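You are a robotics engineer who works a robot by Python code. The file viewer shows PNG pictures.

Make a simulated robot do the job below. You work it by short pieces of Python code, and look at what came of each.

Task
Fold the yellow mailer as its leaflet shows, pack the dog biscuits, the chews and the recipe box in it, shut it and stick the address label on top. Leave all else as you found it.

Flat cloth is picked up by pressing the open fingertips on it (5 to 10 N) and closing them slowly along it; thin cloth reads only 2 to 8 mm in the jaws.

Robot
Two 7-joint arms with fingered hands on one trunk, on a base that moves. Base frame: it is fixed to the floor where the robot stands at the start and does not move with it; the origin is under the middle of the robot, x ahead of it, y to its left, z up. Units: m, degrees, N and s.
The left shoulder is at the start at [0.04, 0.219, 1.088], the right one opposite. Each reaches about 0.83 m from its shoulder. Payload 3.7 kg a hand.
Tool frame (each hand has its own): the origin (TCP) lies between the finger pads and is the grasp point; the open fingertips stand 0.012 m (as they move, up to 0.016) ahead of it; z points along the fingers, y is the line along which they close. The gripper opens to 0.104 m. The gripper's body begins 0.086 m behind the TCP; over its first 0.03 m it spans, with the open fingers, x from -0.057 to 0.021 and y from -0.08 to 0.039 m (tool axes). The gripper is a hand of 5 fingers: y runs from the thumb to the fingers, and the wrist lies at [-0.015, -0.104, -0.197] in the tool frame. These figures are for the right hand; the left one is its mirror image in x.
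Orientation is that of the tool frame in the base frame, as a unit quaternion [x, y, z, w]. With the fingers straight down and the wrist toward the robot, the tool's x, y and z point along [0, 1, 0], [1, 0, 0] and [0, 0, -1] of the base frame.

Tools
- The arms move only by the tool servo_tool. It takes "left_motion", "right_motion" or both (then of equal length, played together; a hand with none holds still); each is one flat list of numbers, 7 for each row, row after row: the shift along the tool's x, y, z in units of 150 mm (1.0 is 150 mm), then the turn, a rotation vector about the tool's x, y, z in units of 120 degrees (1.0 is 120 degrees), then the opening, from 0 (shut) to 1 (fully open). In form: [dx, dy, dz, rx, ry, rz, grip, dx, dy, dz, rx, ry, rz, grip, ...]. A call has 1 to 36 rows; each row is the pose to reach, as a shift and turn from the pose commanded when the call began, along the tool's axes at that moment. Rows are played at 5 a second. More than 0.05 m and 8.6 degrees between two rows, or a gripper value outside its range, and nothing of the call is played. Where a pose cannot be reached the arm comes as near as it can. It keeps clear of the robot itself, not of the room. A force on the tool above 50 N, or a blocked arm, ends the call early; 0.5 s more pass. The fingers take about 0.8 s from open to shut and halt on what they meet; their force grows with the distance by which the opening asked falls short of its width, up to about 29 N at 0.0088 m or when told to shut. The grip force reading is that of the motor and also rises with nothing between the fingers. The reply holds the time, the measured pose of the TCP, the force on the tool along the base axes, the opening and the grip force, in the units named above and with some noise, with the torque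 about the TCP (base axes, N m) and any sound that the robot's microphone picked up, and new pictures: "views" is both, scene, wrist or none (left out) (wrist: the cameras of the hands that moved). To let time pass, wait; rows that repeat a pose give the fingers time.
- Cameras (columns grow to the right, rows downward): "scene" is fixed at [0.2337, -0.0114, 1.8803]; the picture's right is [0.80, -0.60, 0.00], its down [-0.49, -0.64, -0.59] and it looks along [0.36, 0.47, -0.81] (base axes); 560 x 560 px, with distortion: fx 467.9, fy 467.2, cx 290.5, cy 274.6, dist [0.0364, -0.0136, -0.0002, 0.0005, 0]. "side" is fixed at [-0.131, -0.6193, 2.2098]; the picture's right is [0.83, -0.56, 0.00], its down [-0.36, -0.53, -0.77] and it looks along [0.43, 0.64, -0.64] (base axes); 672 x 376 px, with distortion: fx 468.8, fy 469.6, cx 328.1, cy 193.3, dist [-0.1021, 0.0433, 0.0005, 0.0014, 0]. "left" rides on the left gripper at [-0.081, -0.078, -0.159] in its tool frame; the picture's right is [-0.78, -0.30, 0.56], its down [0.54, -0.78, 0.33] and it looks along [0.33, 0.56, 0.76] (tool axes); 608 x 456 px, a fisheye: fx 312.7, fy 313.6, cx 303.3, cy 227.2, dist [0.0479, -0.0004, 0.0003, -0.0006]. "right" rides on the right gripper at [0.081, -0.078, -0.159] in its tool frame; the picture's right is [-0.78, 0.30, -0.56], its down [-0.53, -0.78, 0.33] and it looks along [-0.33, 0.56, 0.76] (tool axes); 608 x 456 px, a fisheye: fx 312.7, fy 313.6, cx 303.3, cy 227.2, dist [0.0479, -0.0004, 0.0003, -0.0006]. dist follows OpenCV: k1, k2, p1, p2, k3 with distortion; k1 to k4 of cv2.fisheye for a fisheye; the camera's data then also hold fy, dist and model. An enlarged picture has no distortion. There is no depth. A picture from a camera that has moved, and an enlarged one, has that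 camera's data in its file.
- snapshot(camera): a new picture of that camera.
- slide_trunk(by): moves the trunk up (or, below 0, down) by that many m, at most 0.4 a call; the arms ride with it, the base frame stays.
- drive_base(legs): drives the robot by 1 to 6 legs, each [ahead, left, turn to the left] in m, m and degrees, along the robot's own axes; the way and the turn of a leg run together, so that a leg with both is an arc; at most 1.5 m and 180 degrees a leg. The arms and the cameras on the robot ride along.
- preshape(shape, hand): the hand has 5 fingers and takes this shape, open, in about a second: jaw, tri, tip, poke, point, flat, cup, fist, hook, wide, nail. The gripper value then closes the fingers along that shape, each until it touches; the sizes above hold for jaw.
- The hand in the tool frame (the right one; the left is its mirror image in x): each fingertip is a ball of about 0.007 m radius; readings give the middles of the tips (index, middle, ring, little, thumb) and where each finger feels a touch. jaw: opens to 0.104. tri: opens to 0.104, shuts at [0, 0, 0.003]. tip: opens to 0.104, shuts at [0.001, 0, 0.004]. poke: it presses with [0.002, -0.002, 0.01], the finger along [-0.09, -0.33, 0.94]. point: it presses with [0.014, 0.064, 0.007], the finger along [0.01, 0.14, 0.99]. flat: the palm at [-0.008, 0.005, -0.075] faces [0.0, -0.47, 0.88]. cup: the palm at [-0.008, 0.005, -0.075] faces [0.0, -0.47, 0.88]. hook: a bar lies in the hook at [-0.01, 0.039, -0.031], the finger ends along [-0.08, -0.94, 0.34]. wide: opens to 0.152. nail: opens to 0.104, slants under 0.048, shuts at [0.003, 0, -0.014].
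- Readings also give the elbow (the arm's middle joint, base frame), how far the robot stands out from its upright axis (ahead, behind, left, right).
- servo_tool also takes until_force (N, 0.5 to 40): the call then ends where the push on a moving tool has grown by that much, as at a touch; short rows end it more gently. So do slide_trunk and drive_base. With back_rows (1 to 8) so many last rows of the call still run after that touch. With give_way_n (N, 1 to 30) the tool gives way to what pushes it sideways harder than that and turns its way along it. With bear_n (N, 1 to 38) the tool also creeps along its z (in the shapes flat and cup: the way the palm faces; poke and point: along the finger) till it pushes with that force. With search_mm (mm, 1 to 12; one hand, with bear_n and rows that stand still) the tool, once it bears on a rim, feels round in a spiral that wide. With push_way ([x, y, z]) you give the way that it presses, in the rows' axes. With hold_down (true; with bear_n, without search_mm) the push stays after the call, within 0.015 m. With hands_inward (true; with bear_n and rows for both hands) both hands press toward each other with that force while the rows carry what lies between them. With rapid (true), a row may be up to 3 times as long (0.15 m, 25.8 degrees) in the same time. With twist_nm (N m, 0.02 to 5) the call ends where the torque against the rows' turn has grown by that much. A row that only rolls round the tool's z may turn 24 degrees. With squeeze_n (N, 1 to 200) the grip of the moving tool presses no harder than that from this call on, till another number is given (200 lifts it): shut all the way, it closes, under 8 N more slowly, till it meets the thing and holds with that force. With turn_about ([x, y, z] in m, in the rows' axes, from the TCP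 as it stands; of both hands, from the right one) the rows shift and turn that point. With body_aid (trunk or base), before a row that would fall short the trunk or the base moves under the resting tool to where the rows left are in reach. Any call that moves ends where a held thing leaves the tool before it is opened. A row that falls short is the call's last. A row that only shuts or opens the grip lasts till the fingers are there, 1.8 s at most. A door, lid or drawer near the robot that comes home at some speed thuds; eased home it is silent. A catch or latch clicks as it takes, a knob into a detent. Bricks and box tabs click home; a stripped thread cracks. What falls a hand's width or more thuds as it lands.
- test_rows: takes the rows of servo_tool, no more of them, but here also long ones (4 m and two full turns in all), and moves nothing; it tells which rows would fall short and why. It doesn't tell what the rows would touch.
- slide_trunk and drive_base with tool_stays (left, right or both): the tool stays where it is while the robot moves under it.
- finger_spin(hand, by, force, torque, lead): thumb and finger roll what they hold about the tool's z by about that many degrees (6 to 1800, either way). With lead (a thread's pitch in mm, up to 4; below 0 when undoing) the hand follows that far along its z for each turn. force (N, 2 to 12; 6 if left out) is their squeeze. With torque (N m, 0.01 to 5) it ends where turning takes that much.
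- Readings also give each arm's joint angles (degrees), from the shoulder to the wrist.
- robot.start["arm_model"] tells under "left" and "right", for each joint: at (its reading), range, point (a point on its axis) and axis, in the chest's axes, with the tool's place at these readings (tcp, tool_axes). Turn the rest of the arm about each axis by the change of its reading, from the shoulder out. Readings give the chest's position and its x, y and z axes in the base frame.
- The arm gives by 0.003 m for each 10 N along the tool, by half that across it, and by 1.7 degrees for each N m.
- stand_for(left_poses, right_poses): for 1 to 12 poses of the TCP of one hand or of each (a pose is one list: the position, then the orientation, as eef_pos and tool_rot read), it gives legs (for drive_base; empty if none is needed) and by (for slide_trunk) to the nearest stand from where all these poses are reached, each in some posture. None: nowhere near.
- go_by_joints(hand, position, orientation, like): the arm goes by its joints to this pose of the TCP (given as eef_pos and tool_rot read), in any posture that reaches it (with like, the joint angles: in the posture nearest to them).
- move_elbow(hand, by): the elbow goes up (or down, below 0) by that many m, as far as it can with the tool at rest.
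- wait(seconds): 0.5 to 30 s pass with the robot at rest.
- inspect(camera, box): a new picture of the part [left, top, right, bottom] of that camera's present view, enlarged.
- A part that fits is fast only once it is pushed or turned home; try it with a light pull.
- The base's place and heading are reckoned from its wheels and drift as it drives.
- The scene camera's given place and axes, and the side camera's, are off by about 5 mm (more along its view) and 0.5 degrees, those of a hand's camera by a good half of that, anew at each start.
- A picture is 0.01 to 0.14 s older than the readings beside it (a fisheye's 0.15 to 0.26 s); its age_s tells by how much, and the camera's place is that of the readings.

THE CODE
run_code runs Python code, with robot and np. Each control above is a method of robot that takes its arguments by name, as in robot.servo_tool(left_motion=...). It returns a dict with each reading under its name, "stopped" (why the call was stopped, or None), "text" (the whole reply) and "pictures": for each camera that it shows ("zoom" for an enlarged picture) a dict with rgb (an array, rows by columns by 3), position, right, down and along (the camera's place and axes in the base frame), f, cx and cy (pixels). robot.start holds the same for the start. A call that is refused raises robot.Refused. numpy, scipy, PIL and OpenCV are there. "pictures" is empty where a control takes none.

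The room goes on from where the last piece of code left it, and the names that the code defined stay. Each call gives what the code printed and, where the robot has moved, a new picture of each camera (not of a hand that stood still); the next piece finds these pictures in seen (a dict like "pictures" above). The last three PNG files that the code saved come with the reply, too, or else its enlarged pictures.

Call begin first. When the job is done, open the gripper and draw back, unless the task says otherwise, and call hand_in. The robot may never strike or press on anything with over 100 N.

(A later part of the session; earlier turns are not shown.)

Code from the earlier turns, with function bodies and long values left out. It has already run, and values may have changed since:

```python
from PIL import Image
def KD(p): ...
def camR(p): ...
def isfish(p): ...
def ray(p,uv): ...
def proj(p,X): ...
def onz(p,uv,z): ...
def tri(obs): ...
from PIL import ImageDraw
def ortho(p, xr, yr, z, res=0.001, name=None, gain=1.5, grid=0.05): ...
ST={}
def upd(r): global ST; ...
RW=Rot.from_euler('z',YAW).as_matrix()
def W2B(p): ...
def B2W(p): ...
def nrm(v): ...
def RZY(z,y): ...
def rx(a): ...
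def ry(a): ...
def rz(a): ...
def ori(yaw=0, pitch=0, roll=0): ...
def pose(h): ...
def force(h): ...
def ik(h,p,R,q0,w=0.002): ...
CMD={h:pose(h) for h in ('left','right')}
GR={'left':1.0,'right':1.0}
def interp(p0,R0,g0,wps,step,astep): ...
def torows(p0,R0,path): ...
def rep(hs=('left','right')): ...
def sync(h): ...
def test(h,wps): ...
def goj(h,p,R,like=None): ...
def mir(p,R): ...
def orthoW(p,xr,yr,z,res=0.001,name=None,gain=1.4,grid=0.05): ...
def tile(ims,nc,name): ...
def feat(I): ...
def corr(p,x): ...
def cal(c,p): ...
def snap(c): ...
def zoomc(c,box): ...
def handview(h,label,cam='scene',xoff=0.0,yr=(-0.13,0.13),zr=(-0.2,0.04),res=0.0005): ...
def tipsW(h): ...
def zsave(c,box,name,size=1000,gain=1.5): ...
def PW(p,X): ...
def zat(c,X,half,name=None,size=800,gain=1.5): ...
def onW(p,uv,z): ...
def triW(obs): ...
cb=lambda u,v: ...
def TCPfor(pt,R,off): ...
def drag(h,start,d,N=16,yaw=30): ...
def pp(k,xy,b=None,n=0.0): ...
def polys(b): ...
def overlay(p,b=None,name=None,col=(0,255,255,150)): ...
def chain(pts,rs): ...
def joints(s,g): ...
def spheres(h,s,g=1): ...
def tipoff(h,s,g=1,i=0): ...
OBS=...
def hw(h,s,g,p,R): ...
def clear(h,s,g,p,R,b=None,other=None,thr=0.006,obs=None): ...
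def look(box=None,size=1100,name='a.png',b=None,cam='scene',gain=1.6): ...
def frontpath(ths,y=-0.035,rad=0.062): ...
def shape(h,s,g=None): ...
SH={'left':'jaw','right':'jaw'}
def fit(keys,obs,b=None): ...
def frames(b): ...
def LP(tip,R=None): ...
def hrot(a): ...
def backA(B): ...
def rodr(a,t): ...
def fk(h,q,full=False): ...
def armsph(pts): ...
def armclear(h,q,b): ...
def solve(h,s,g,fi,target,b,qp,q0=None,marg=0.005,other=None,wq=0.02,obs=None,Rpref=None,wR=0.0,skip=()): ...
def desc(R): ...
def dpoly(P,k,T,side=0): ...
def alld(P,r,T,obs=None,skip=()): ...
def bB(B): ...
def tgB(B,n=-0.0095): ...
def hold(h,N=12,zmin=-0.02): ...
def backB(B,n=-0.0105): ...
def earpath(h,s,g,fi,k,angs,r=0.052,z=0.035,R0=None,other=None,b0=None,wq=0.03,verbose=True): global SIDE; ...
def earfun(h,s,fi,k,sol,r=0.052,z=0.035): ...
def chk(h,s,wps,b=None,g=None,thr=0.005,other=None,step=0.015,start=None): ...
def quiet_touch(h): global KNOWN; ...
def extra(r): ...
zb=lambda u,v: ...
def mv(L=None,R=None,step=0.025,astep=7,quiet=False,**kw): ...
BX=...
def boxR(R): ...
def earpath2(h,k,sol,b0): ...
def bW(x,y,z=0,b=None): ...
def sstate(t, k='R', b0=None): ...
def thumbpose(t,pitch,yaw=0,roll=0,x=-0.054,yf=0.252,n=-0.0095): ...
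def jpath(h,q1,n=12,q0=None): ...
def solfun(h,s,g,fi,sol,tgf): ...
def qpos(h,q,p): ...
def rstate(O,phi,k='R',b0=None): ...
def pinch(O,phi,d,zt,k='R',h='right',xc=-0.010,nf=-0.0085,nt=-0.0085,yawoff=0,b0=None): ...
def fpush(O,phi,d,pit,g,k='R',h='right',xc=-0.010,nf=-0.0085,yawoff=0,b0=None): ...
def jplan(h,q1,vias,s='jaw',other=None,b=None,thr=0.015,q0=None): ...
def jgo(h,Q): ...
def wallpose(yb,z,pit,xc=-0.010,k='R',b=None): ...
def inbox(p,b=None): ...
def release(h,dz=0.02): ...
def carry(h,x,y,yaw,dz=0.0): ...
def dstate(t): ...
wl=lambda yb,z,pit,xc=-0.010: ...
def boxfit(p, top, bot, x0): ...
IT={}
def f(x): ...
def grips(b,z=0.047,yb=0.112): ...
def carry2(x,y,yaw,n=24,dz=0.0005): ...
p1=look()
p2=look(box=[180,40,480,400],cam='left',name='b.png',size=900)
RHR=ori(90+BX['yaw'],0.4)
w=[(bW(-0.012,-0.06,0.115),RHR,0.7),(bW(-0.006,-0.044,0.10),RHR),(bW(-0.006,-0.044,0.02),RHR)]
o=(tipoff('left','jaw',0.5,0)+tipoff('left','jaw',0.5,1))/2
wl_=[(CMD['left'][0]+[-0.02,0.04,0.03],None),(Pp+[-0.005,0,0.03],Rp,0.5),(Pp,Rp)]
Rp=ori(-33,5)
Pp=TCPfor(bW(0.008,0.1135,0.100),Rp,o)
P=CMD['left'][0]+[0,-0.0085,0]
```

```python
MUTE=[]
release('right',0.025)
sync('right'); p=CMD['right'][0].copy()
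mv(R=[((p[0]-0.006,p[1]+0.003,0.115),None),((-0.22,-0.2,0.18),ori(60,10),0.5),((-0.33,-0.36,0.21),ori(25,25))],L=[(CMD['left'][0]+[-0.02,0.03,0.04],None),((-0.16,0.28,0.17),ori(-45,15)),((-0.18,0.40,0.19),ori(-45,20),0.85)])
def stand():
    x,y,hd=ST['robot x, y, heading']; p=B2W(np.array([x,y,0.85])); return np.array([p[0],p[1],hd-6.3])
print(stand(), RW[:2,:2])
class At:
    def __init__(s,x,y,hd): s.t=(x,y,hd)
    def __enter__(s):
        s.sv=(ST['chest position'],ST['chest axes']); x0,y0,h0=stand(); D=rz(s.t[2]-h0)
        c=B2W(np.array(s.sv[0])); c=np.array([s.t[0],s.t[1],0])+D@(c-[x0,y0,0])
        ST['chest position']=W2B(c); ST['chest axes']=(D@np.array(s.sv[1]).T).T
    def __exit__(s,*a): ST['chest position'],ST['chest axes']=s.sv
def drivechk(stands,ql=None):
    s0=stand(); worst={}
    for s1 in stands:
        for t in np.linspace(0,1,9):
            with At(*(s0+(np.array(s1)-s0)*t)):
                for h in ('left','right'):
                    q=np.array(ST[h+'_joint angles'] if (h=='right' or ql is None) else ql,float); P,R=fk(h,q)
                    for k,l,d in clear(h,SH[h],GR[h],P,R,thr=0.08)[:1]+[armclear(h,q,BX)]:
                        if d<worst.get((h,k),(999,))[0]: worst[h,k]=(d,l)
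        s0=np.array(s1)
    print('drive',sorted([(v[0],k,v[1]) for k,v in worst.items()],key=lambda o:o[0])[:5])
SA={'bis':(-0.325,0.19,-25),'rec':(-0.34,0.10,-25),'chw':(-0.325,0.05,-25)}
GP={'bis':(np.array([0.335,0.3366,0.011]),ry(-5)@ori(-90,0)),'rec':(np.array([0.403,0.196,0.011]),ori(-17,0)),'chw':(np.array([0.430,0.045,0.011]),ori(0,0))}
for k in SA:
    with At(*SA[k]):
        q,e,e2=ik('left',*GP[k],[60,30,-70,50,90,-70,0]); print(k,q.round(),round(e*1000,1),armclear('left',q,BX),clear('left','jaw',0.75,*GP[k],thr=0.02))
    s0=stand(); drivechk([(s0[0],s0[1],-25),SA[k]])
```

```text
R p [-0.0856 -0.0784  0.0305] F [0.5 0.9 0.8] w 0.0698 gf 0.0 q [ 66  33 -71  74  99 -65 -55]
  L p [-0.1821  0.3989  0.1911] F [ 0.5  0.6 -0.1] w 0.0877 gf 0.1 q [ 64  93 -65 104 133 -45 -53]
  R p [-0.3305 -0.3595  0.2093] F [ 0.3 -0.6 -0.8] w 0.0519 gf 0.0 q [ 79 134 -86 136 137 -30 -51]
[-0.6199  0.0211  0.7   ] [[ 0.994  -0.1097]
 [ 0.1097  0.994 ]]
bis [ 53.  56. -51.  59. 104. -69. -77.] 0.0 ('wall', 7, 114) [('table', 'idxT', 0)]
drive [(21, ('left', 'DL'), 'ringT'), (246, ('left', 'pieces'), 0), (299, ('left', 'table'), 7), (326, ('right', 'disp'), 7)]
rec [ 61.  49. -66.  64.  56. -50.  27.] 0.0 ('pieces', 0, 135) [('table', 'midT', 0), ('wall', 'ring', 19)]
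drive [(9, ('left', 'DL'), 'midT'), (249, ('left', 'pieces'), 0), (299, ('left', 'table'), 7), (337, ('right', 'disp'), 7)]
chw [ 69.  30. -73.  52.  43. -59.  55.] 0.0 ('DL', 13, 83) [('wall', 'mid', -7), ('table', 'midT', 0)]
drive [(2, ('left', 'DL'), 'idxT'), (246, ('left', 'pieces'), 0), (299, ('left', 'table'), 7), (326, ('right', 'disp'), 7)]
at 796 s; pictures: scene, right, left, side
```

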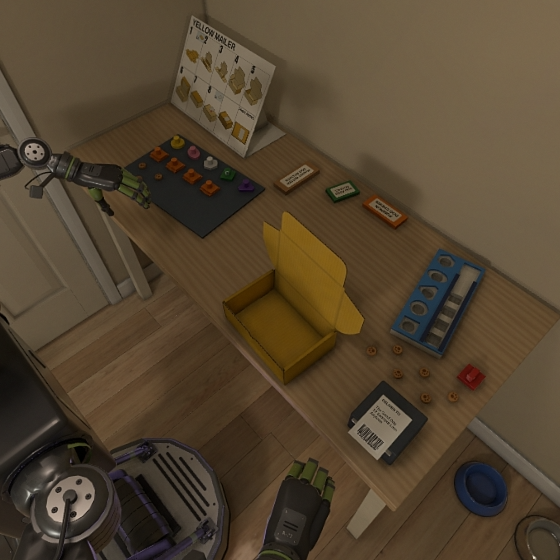

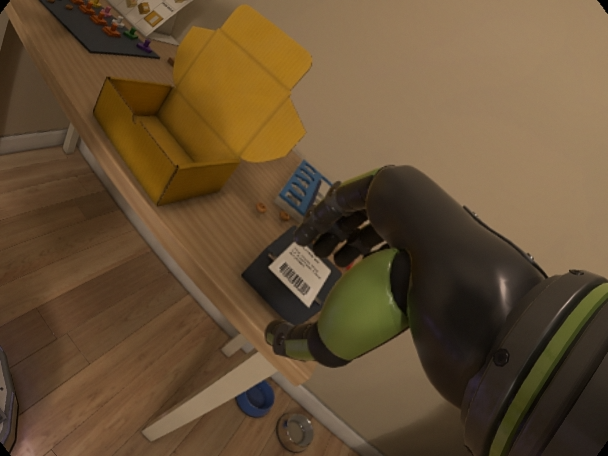

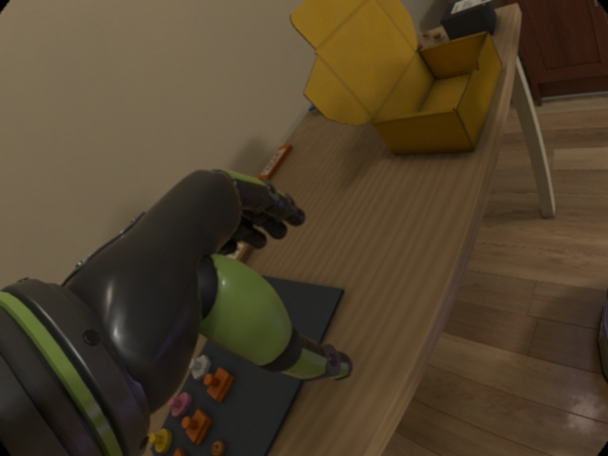

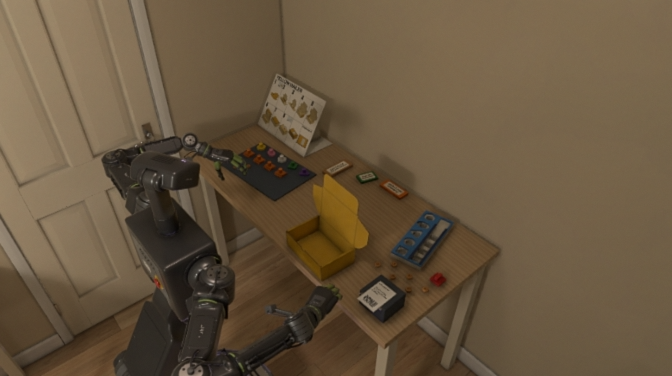

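```python
SA={'bis':(-0.35,0.18,-25),'rec':(-0.37,0.10,-25),'chw':(-0.345,0.06,-25)}
for k in SA:
    with At(*SA[k]):
        q,e,e2=ik('left',*GP[k],[60,30,-70,50,90,-70,0]); print(k,q.round(),round(e*1000,1),armclear('left',q,BX))
    s0=stand()
    for hm in (-5,-12): drivechk([(s0[0],s0[1],hm),(SA[k][0],SA[k][1],hm),SA[k]])
def godrive(x,y,hd,hm=None):
    s0=stand(); hm=hd if hm is None else hm; legs=[]
    if abs(hm-s0[2])>0.3: legs.append([0,0,float(hm-s0[2])])
    else: hm=s0[2]
    d=rz(-hm)@np.array([x-s0[0],y-s0[1],0]); legs.append([float(d[0]),float(d[1]),0])
    if abs(hd-hm)>0.3: legs.append([0,0,float(hd-hm)])
    r=upd(robot.drive_base(legs=legs)); extra(r); sync('left'); sync('right'); print('stand',stand().round(3),r['stopped']); rep(); return r
```

```text
bis [ 57.  51. -52.  47. 104. -73. -84.] 0.0 ('wall', 7, 114)
drive [(69, ('right', 'DR'), 'midT'), (248, ('right', 'disp'), 7), (252, ('left', 'pieces'), 6), (299, ('left', 'table'), 6)]
drive [(252, ('left', 'pieces'), 6), (274, ('right', 'disp'), 7), (299, ('left', 'table'), 7)]
rec [ 66.  44. -69.  52.  63. -47.  19.] 0.0 ('wall', 7, 139)
drive [(252, ('left', 'pieces'), 6), (256, ('right', 'disp'), 7), (299, ('left', 'table'), 7)]
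drive [(252, ('left', 'pieces'), 6), (285, ('right', 'disp'), 7), (299, ('left', 'table'), 7)]
chw [ 73.  25. -78.  40.  49. -54.  51.] 0.0 ('DL', 0, 62)
drive [(246, ('right', 'disp'), 7), (250, ('left', 'pieces'), 0), (298, ('left', 'table'), 6)]
drive [(250, ('left', 'pieces'), 0), (272, ('right', 'disp'), 7), (299, ('left', 'table'), 7)]
at 796 s; pictures: none, as the robot has not moved
```

```python
godrive(*SA['bis'],hm=-12)
print(ST['stands out'])
P,R=GP['bis']; w=[(P+[-0.03,0,0.12],R,0.85)]
chk('left','jaw',w,thr=0.03); test('left',w+[(P,R)])
```

```text
stand [ -0.345   0.184 -25.   ] None
  L p [0.209  0.3337 0.19  ] F [ 0.2 -0.5  0.3] w 0.0877 gf 0.1 q [ 64  93 -65 104 133 -45 -53]
  R p [-0.2528 -0.2861  0.2109] F [ 0.6 -0.1 -0.3] w 0.0519 gf 0.0 q [ 79 134 -85 136 136 -30 -51]
[0.512, 0.324, 0.594, 0.533]
chk []
  >> every row is in reach
  >> left fingertips at the last pose, as now bent (base frame): [[0.929, 0.825, 0.858], [0.946, 0.828, 0.859], [0.962, 0.829, 0.864], [0.975, 0.832, 0.881], [0.924, 0.93, 0.859]]
at 800 s; pictures: scene, right, left, side
```

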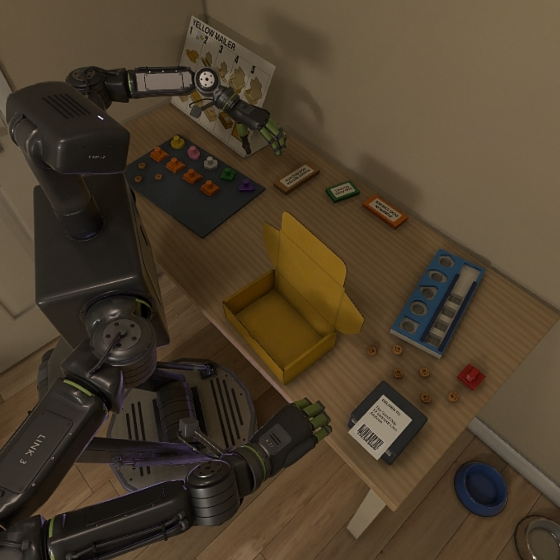

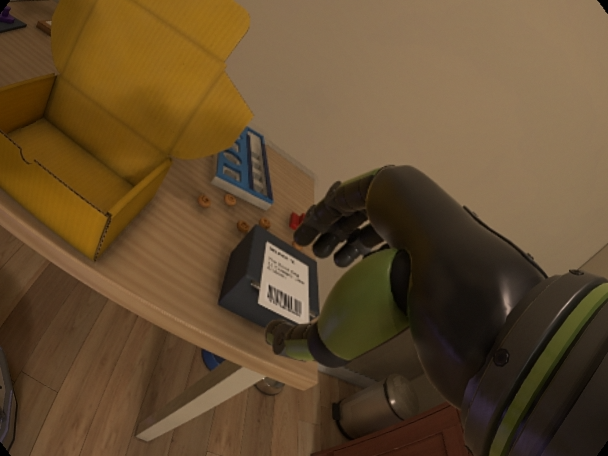

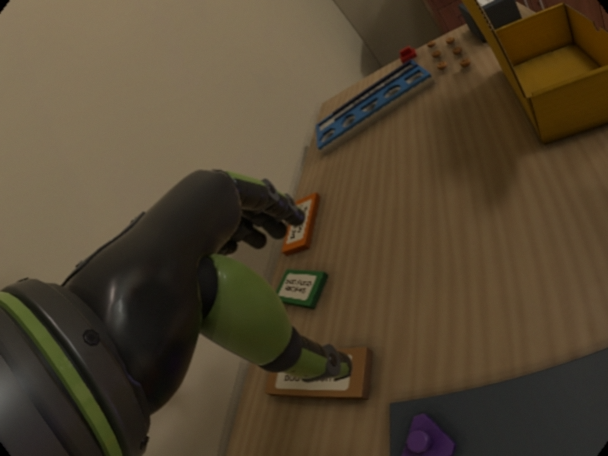

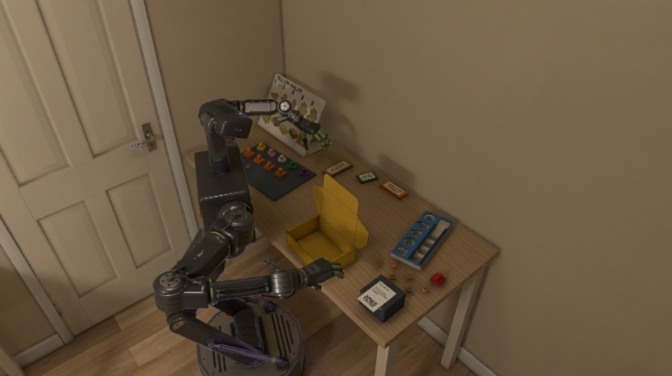

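```python
ps=snap('scene'); print(onW(ps,[(246,156),(170,103),(286,133)],0)); print([onW(ps,[(276,65)],z).round(3) for z in (0.2,0.25,0.3)])
OBS['leaf']=([0.27,0.52,0],[0.49,1.0,0.3])
P,R=GP['bis']; w=[(P+[-0.02,0,0.10],R,0.85)]
q,_,_=ik('left',*w[0][:2],ST['left_joint angles']); print(q.round(),armclear('left',q,BX)); q,_,_=ik('left',P,R,q); print(q.round(),armclear('left',q,BX))
mv(L=w); upd(robot.wait(seconds=0.6))
def itpoly(x):
    cx,cy,yaw,L,Wd,H=x; C=np.array([rz(yaw)@np.array([a*L/2,b*Wd/2,0])+[cx,cy,0] for a,b in ((-1,1),(1,1),(1,-1),(-1,-1))]); return C,H
def itview(cam,box,name,size=1100,z0=0):
    p=zsave(cam,box,None,size,1.8); I=Image.fromarray(p['rgb']); d=ImageDraw.Draw(I)
    for k,x in IT.items():
        C,H=itpoly(x); U=PW(p,np.vstack([C,C[:1]])+[0,0,H+z0]); d.line([tuple(u) for u in U],fill=(0,255,255))
    I.save(name); return p
pw=itview('left',[180,100,480,440],'a.png')
```

```text
[[ 0.2941  0.5343 -0.    ]
 [ 0.2784  0.9512 -0.    ]
 [ 0.4749  0.5326 -0.    ]]
[array([[0.508, 0.615, 0.2  ]]), array([[0.451, 0.55 , 0.25 ]]), array([[0.393, 0.485, 0.3  ]])]
[ 76.  63. -74.  63. 116. -72. -72.] ('leaf', 5, 15)
[ 67.  54. -73.  47. 119. -67. -86.] ('leaf', 5, 16)
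  L p [0.3147 0.3371 0.1115] F [0.  0.3 0.6] w 0.0877 gf 0.0 q [ 71  62 -65  63 111 -75 -71]
at 802 s; pictures: scene, left, side, a.png
```

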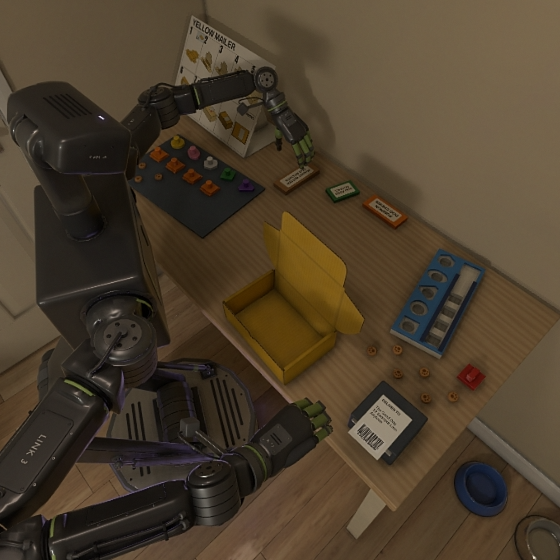

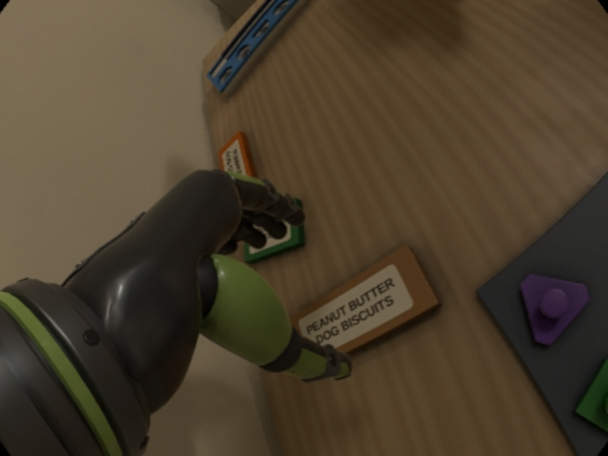

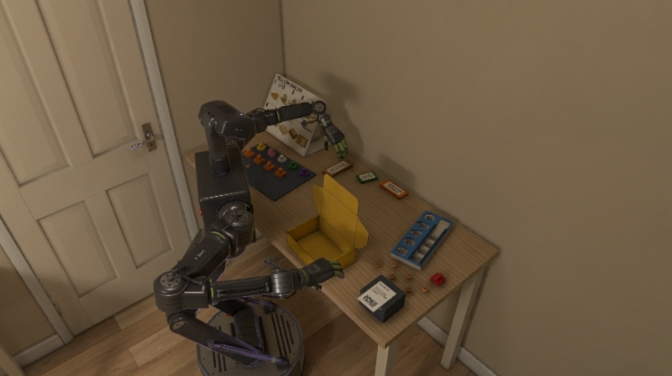

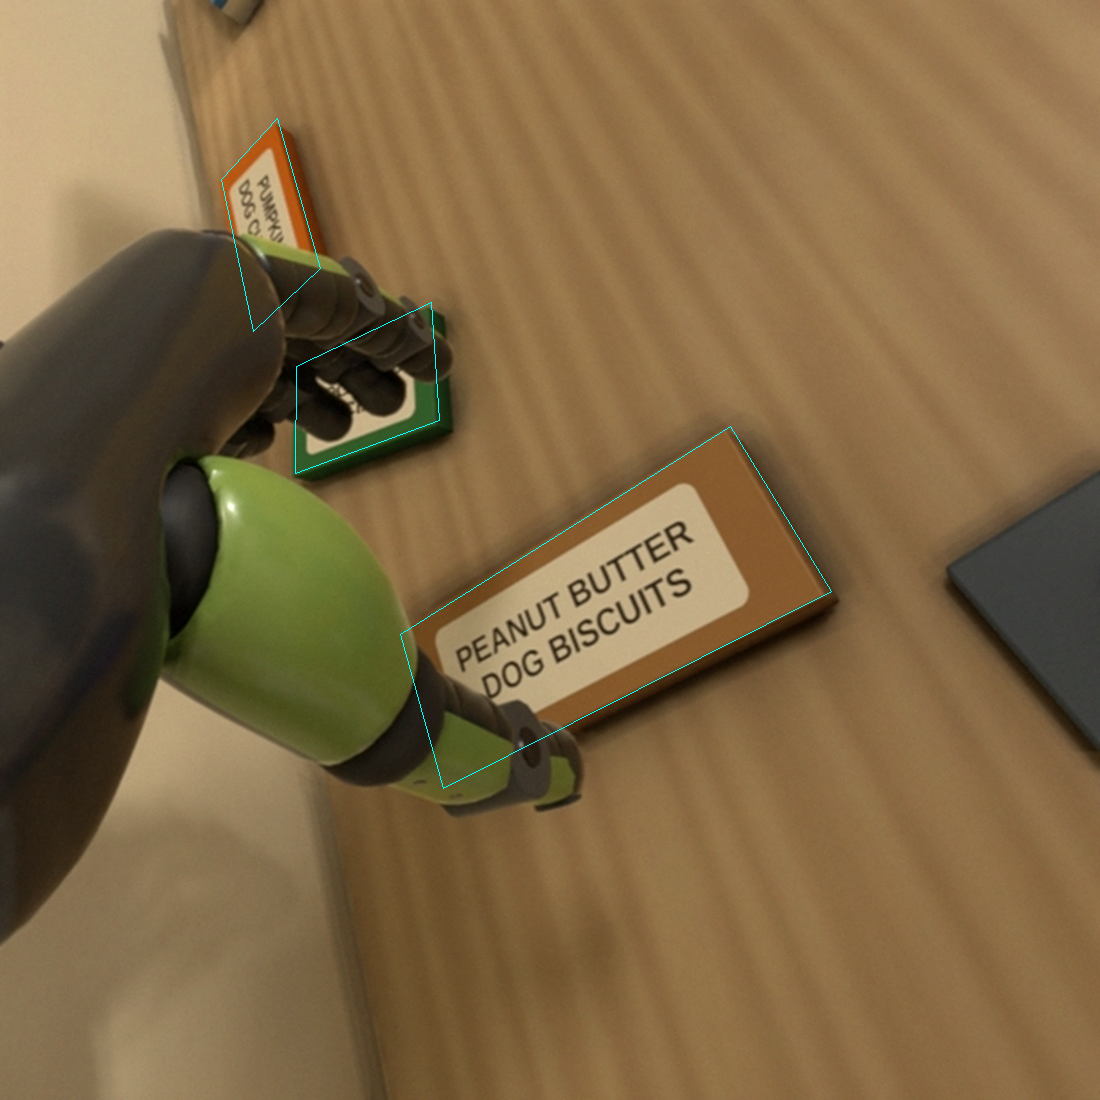

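```python
shape('left','tri',0.8); SH['left']='jaw'
print(np.array(ST['left_fingertips']))
def pick(h,P,R,g,N=12):
    K=h[0].upper()
    mv(**{K:[(P+[0,0,0.03],R,g),(P+[0,0,0.012],R,g)]},step=0.015)
    print(tipsW(h).round(4))
    mv(**{K:[(P+[0,0,-0.006],R)]},step=0.003,until_force=2)
    sync(h); mv(**{K:[(CMD[h][0]+[0,0,0.002],None,None,2)]},quiet=True)
    mv(**{K:[(None,None,0.0,1),(None,None,0.0,3)]},squeeze_n=N)
    print(tipsW(h).round(4))
P,R=GP['bis']; P=np.array([0.339,0.336,0.011]); R=ry(-2)@ori(-90,0.3)
pick('left',P,R,0.8)
zat('left',P,70,'a.png',900,1.8)
```

```text
[[-0.0088  0.0483  0.0038]
 [ 0.0083  0.0494  0.0036]
 [ 0.0253 -0.0068 -0.055 ]
 [ 0.0357 -0.0078 -0.0618]
 [ 0.0008 -0.0497  0.0035]]
  L p [0.338  0.3355 0.0238] F [-0.  -0.2  0.3] w 0.0842 gf 0.0 q [ 66  51 -66  42 114 -74 -85]
[[0.3291 0.2873 0.02  ]
 [0.3462 0.2861 0.0208]
 [0.3613 0.3426 0.0796]
 [0.3715 0.3436 0.0868]
 [0.3391 0.3852 0.02  ]]
  >> left_touch: [-, [0.005, 0.0496, 0.0126], -, -, -]
  >> stopped in row 6 (left hand): the force on the tool changed by as much as was asked; the commanded pose now lies on the row's line, as far along as the tool got
  L p [0.3388 0.3352 0.0112] F [0.  0.1 0.6] w 0.0843 gf 0.0 q [ 65  49 -66  40 114 -74 -86]
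  >> left_touch: [[-0.0075, 0.0256, 0.004], [0.0097, 0.0259, 0.0042], -, -, [0.0001, -0.0319, 0.0031]]
  L p [0.3385 0.3353 0.0137] F [-0.5 -0.1 -0.1] w 0.0507 gf 12.4 q [ 65  50 -66  40 114 -74 -86]
[[0.3305 0.3049 0.0094]
 [0.3475 0.3041 0.0096]
 [0.362  0.3427 0.0755]
 [0.3728 0.3437 0.0817]
 [0.3391 0.3724 0.0112]]
at 812 s; pictures: scene, left, side, a.png
```

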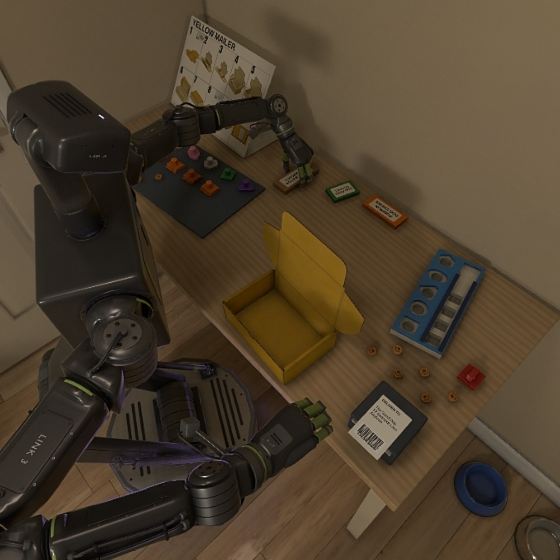

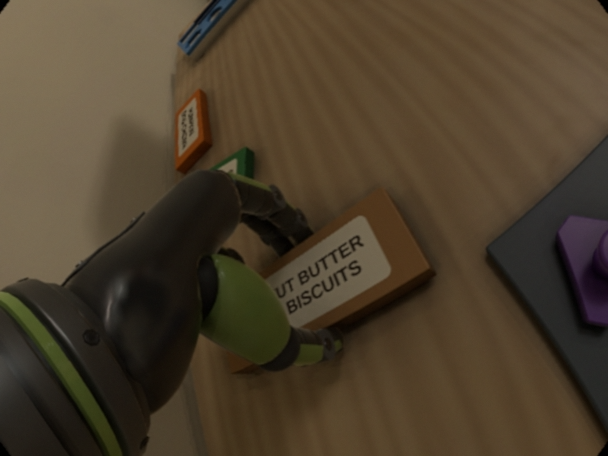

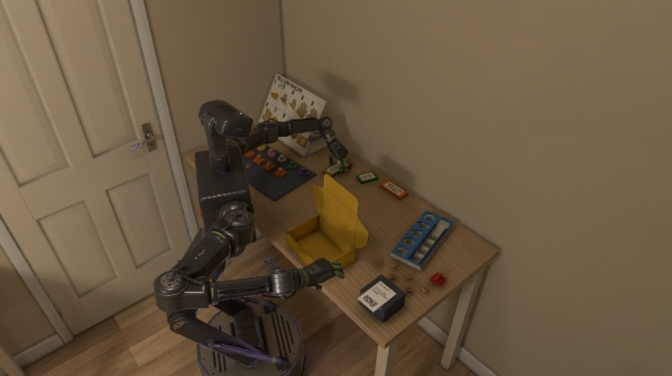

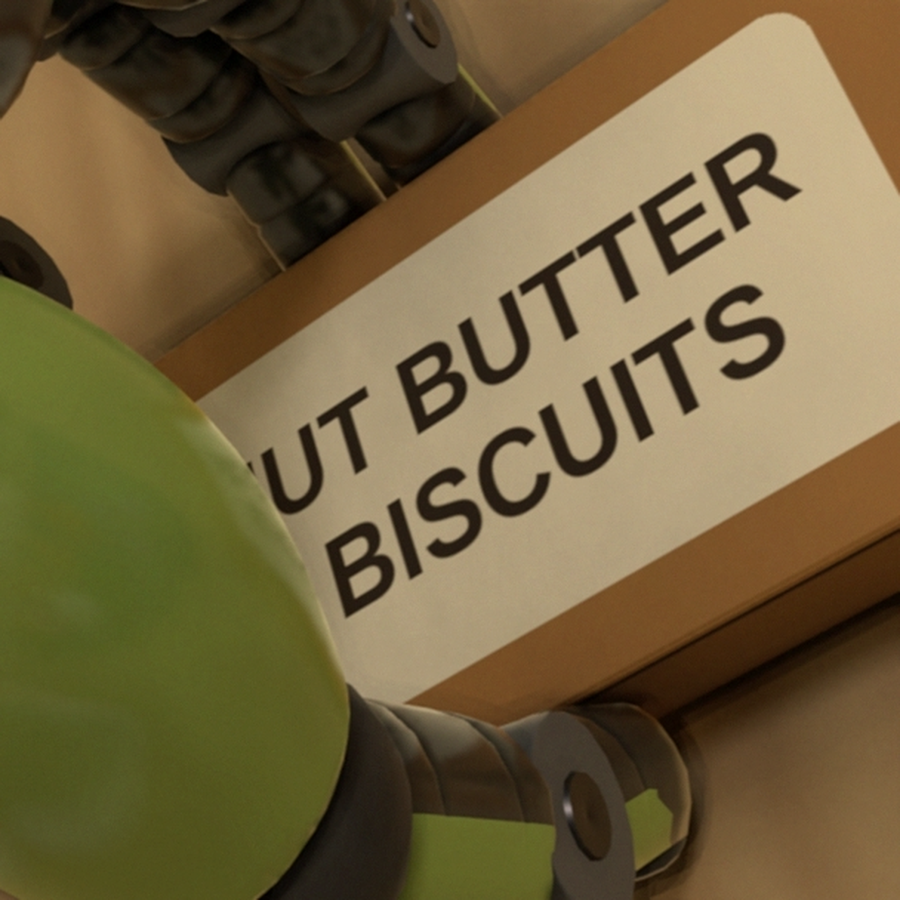

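```python
sync('left'); P,R=CMD['left']; Rg=R.copy(); zg=P[2]
HOLD=dict(R=R.T@rz(IT['bis'][2]),p=R.T@(np.array([IT['bis'][0],IT['bis'][1]+0.002,0])-P))
mv(L=[(P+[0,0,0.025],None)],step=0.006)
mv(L=[(P+[-0.03,0,0.09],None),((0.19,0.35,0.15),rz(40)@R)],step=0.02)
SP=(-0.60,-0.06,0)
s0=stand(); drivechk([(s0[0],s0[1],-12),(SP[0],SP[1],-12),SP])
zat('left',pose('left')[0],110,'a.png',700,1.8)
```

```text
>> left_touch: [[-0.0081, 0.0263, 0.0033], [0.0097, 0.0254, 0.0034], -, -, [0.0002, -0.0322, 0.0035]]
  L p [0.3387 0.3363 0.038 ] F [ 0.1 -1.1  0.1] w 0.0505 gf 11.9 q [ 67  51 -65  44 112 -75 -83]
  >> left_touch: [[-0.0078, 0.0257, 0.0041], [0.0089, 0.0259, 0.0043], -, -, [0.0002, -0.0323, 0.0019]]
  L p [0.1893 0.3512 0.1498] F [ 0.5  0.1 -0.9] w 0.0505 gf 11.6 q [ 63  92 -63 117  89 -52   0]
drive [(130, ('left', 'leaf'), 7), (262, ('left', 'pieces'), 7), (265, ('left', 'DL'), 7), (273, ('right', 'disp'), 7), (309, ('left', 'table'), 7)]
at 817 s; pictures: scene, left, side, a.png
```

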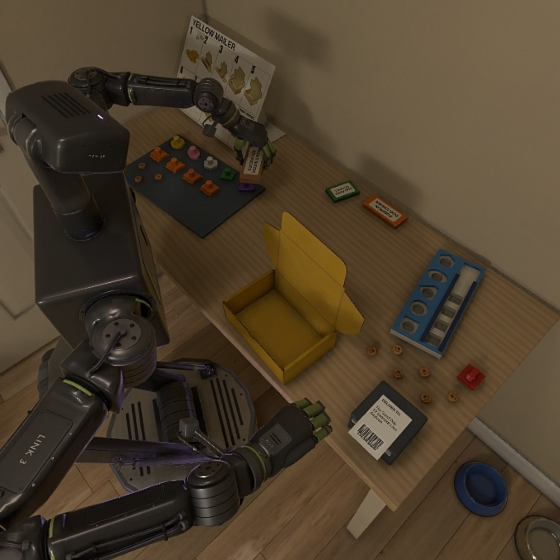

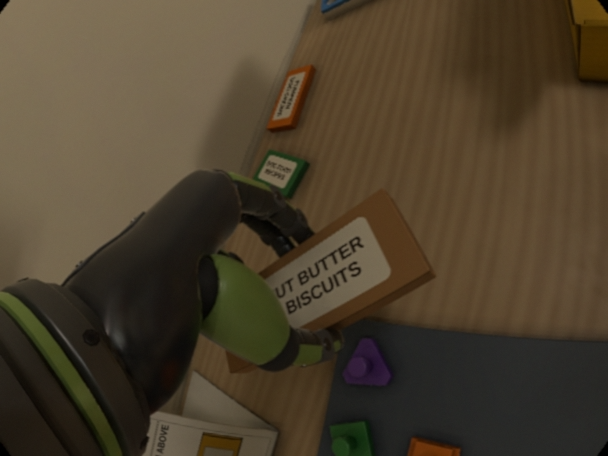

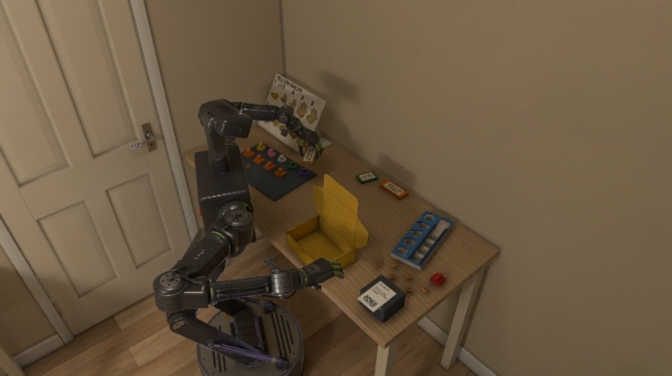

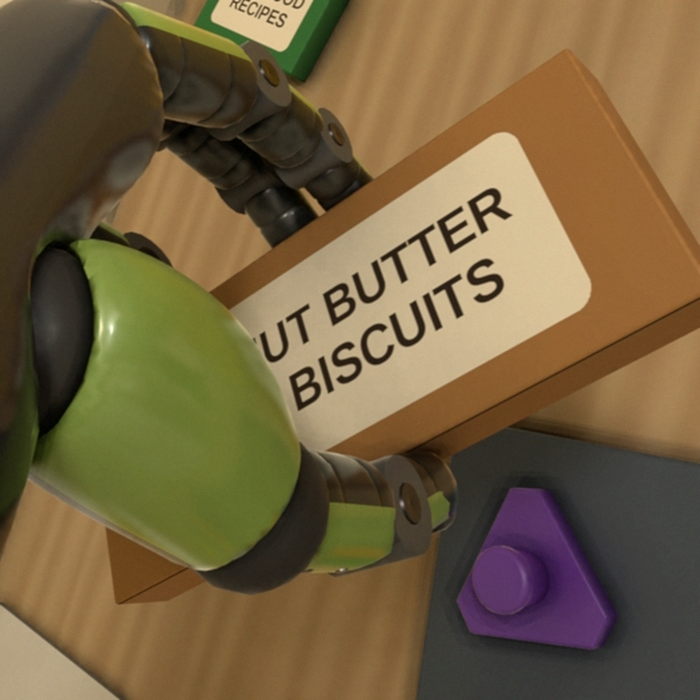

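```python
MUTE=['left']
godrive(*SP,hm=-12)
def putpose(x,y,z,yaw):
    Rh=rz(BX['yaw']+yaw)@HOLD['R'].T; c=bW(x,y,0); c[2]=z
    return c-Rh@HOLD['p'],Rh
P,R=putpose(0.002,0,0.003,90); print(P,desc(R))
w=[(P+[-0.04,0.08,0.14],rz(-15)@R),(P+[-0.005,0,0.11],R)]
chk('left','jaw',w+[(P+[0,0,0.004],R)],g=0.58,thr=0.012); test('left',w+[(P,R)])
mv(L=w,step=0.02); upd(robot.wait(seconds=0.5))
look(box=[120,60,560,456],cam='left',name='a.png',size=1000)
```

```text
stand [-0.605 -0.067  0.4  ] None
  L p [-0.1884  0.3152  0.1484] F [ 0.1 -0.1 -0.8] w 0.0505 gf 12.2 q [ 63  92 -63 117  89 -52   0]
  R p [-0.3195 -0.4499  0.2114] F [-0.3  0.1 -0.2] w 0.0519 gf 0.1 q [ 79 134 -86 136 136 -29 -51]
[-0.0731 -0.0371  0.0167] ('axis', array([ 0.61, -0.01, -0.8 ]), 'z', array([ 0.01,  0.03, -1.  ]), 'x', array([0.07, 1.  , 0.03]))
chk [((7, 33), ('base', 'idxT')), ((7, 33), ('base', 'midT')), ((7, 33), ('base', 'thbT')), ((9, 33), ('B', 'mid')), ((10, 33), ('table', 'idxT')), ((11, 31), ('Lid', 'mid'))]
  >> every row is in reach
  >> left fingertips at the last pose, as now bent (base frame): [[0.595, 0.455, 0.863], [0.594, 0.473, 0.864], [0.559, 0.485, 0.934], [0.556, 0.497, 0.939], [0.527, 0.461, 0.864]]
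  L p [-0.0771 -0.0357  0.129 ] F [ 0.1  0.5 -1.4] w 0.0505 gf 12.3 q [ 74  21 -73 101  41 -91  66]
at 826 s; pictures: scene, right, left, side, a.png
```

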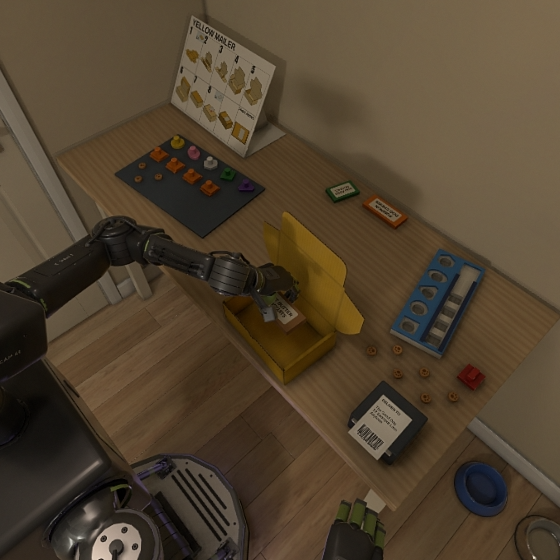

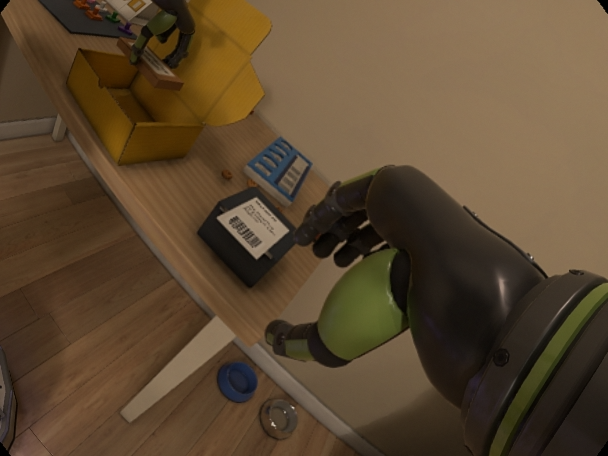

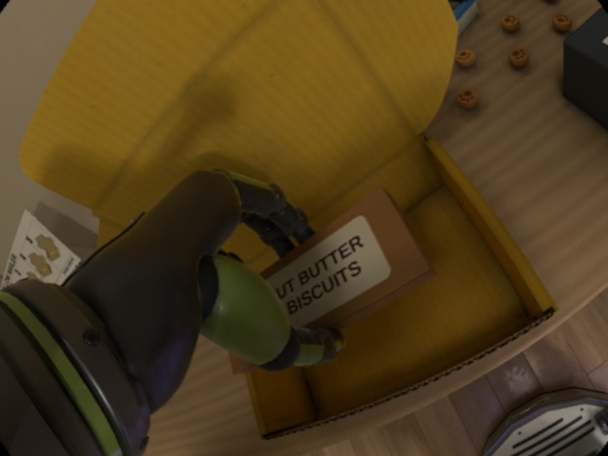

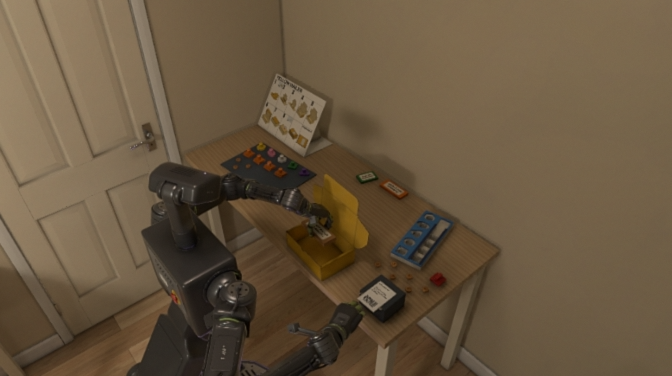

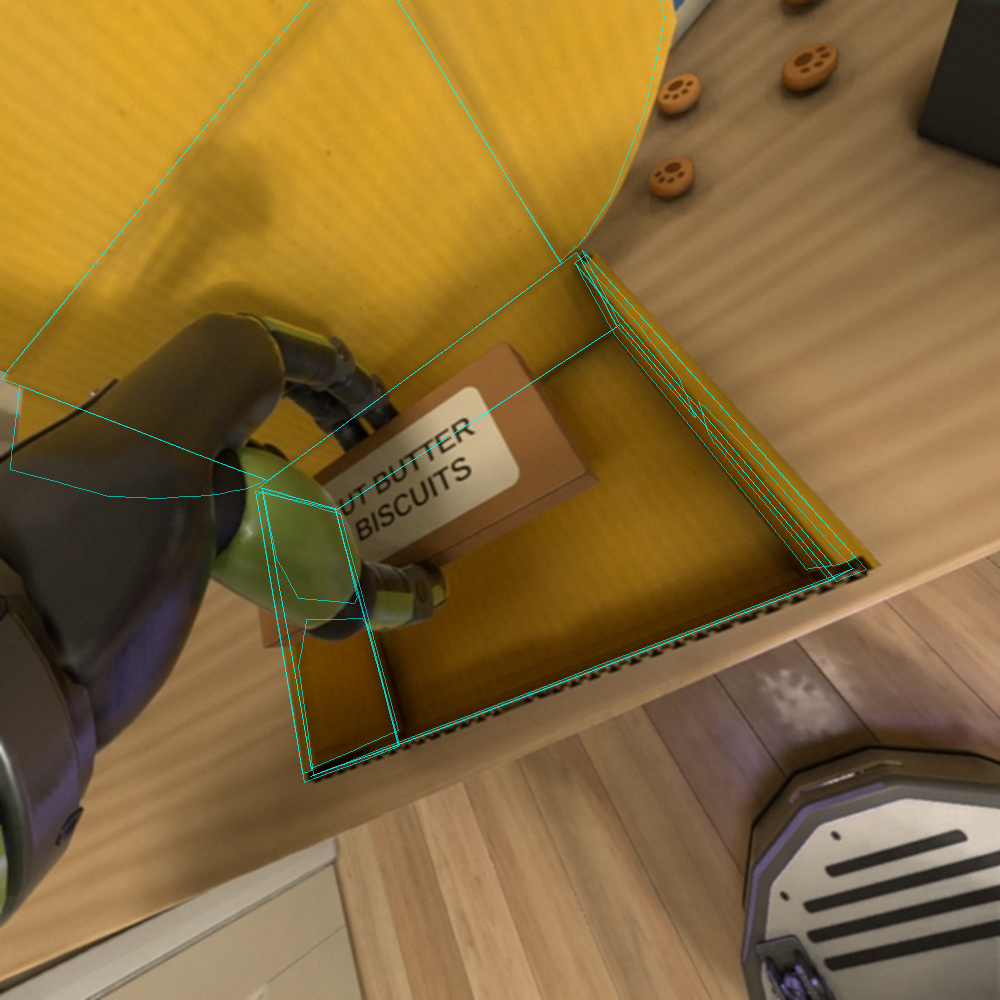

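```python
def put(P,R,gopen,h='left'):
    K=h[0].upper()
    mv(**{K:[(P+[0,0,0.09],R),(P+[0,0,0.010],R)]},step=0.015)
    mv(**{K:[(P+[0,0,-0.008],R)]},step=0.003,until_force=2)
    mv(**{K:[(None,None,gopen,4),(None,None,None,1)]},squeeze_n=200)
    sync(h); p=CMD[h][0]
    mv(**{K:[(p+[0,0,0.02],None),(p+[-0.003,0,0.115],None)]},step=0.012)
P,R=putpose(-0.002,0,0.003,90)
put(P,R,0.67)
look()
```

```text
L p [-0.0786 -0.0374  0.0254] F [-0.1  0.6 -0.9] w 0.0505 gf 12.3 q [ 64  21 -79  96  31 -81  70]
  >> stopped in row 5 (left hand): the force on the tool changed by as much as was asked; the commanded pose now lies on the row's line, as far along as the tool got
  L p [-0.0775 -0.038   0.0148] F [0.4 1.3 0.8] w 0.0505 gf 11.9 q [ 63  21 -80  95  30 -80  70]
  L p [-0.077  -0.0376  0.015 ] F [0.6 0.2 0.5] w 0.0715 gf 0.1 q [ 63  21 -80  95  30 -80  70]
  L p [-0.0812 -0.0363  0.13  ] F [-0.5 -0.5 -0.2] w 0.0714 gf 0.1 q [ 73  21 -72 101  41 -92  66]
at 834 s; pictures: scene, left, side, a.png
```

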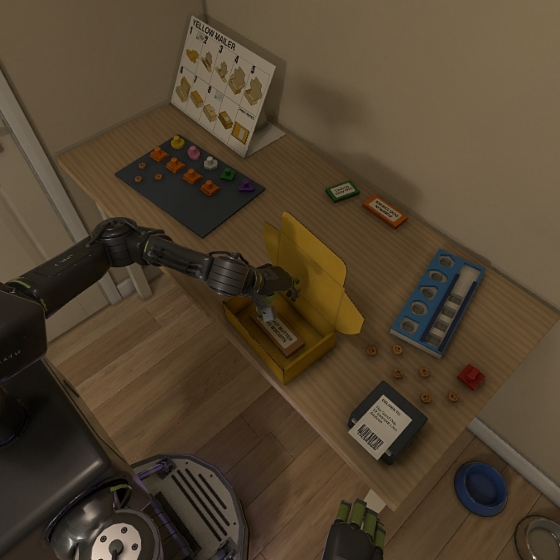

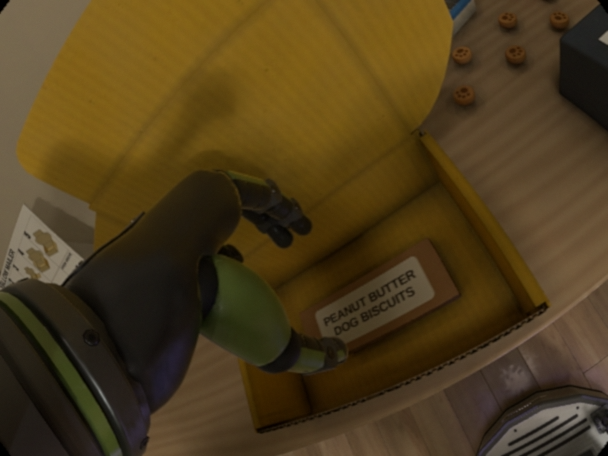

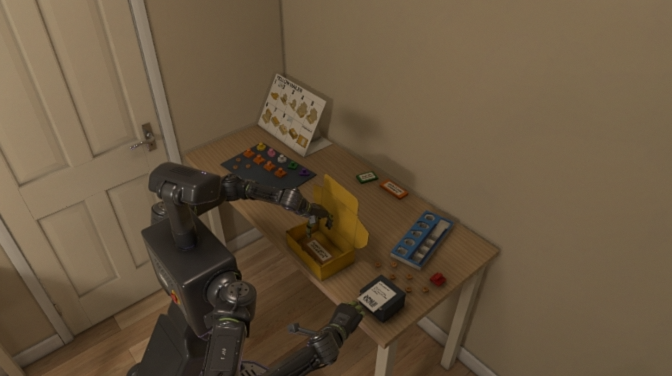

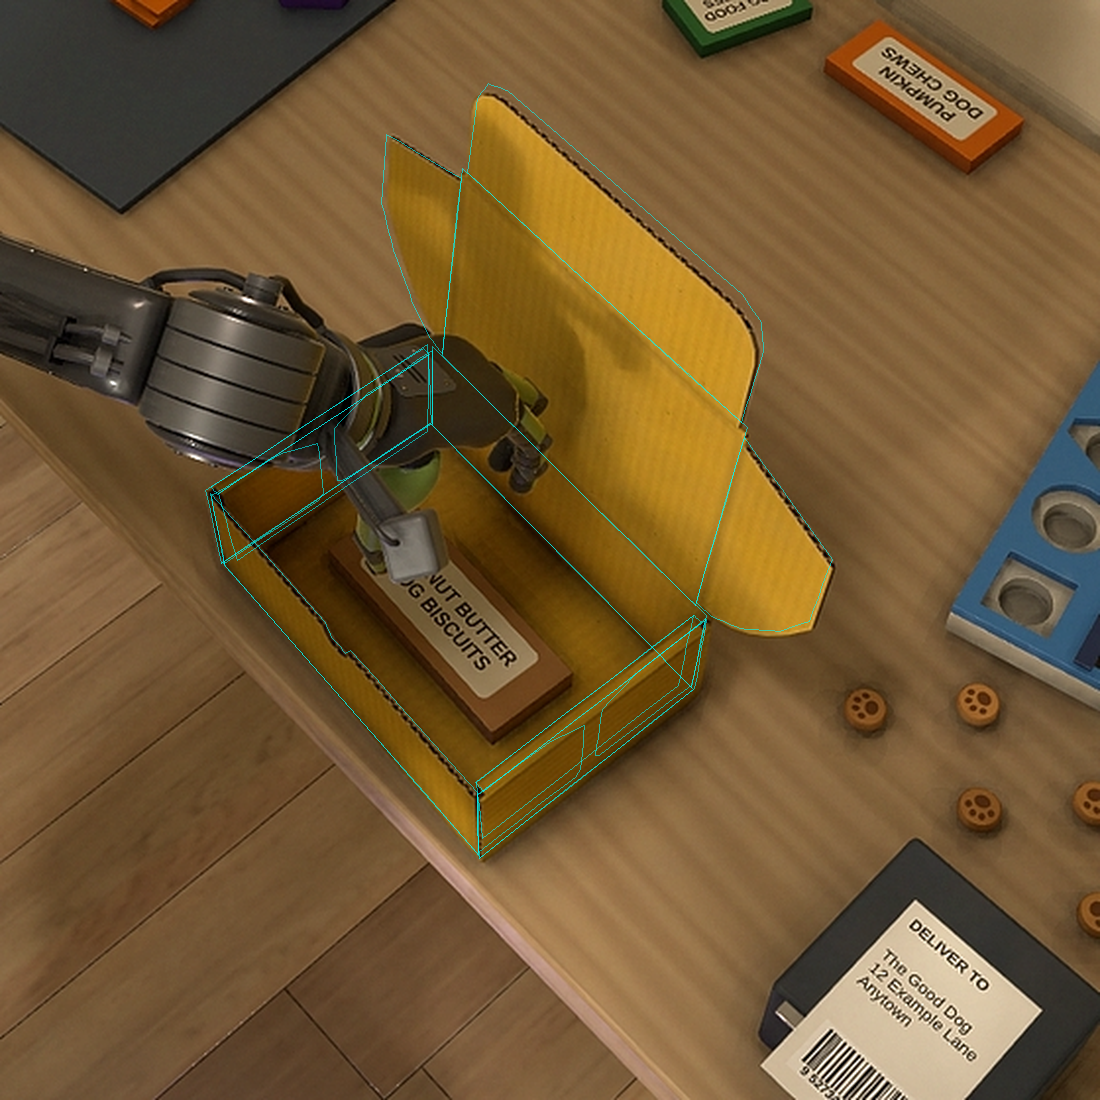

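```python
mv(L=[((-0.13,0.1,0.15),ori(-20,5)),((-0.19,0.32,0.16),ori(-15,10),0.68)])
s0=stand(); drivechk([(s0[0],s0[1],-12),(SA['chw'][0],SA['chw'][1],-12),SA['chw']])
pf=zsave('scene',[440,390,560,510],'b.png',1000,1.8)
```

```text
L p [-0.1896  0.3199  0.161 ] F [-1.1 -0.4  0.2] w 0.0714 gf 0.0 q [ 56 100 -61 123  81 -36  14]
drive [(208, ('left', 'DL'), 7), (208, ('left', 'leaf'), 7), (251, ('left', 'pieces'), 7), (273, ('right', 'disp'), 7), (301, ('left', 'table'), 7)]
at 839 s; pictures: scene, left, side, b.png
```

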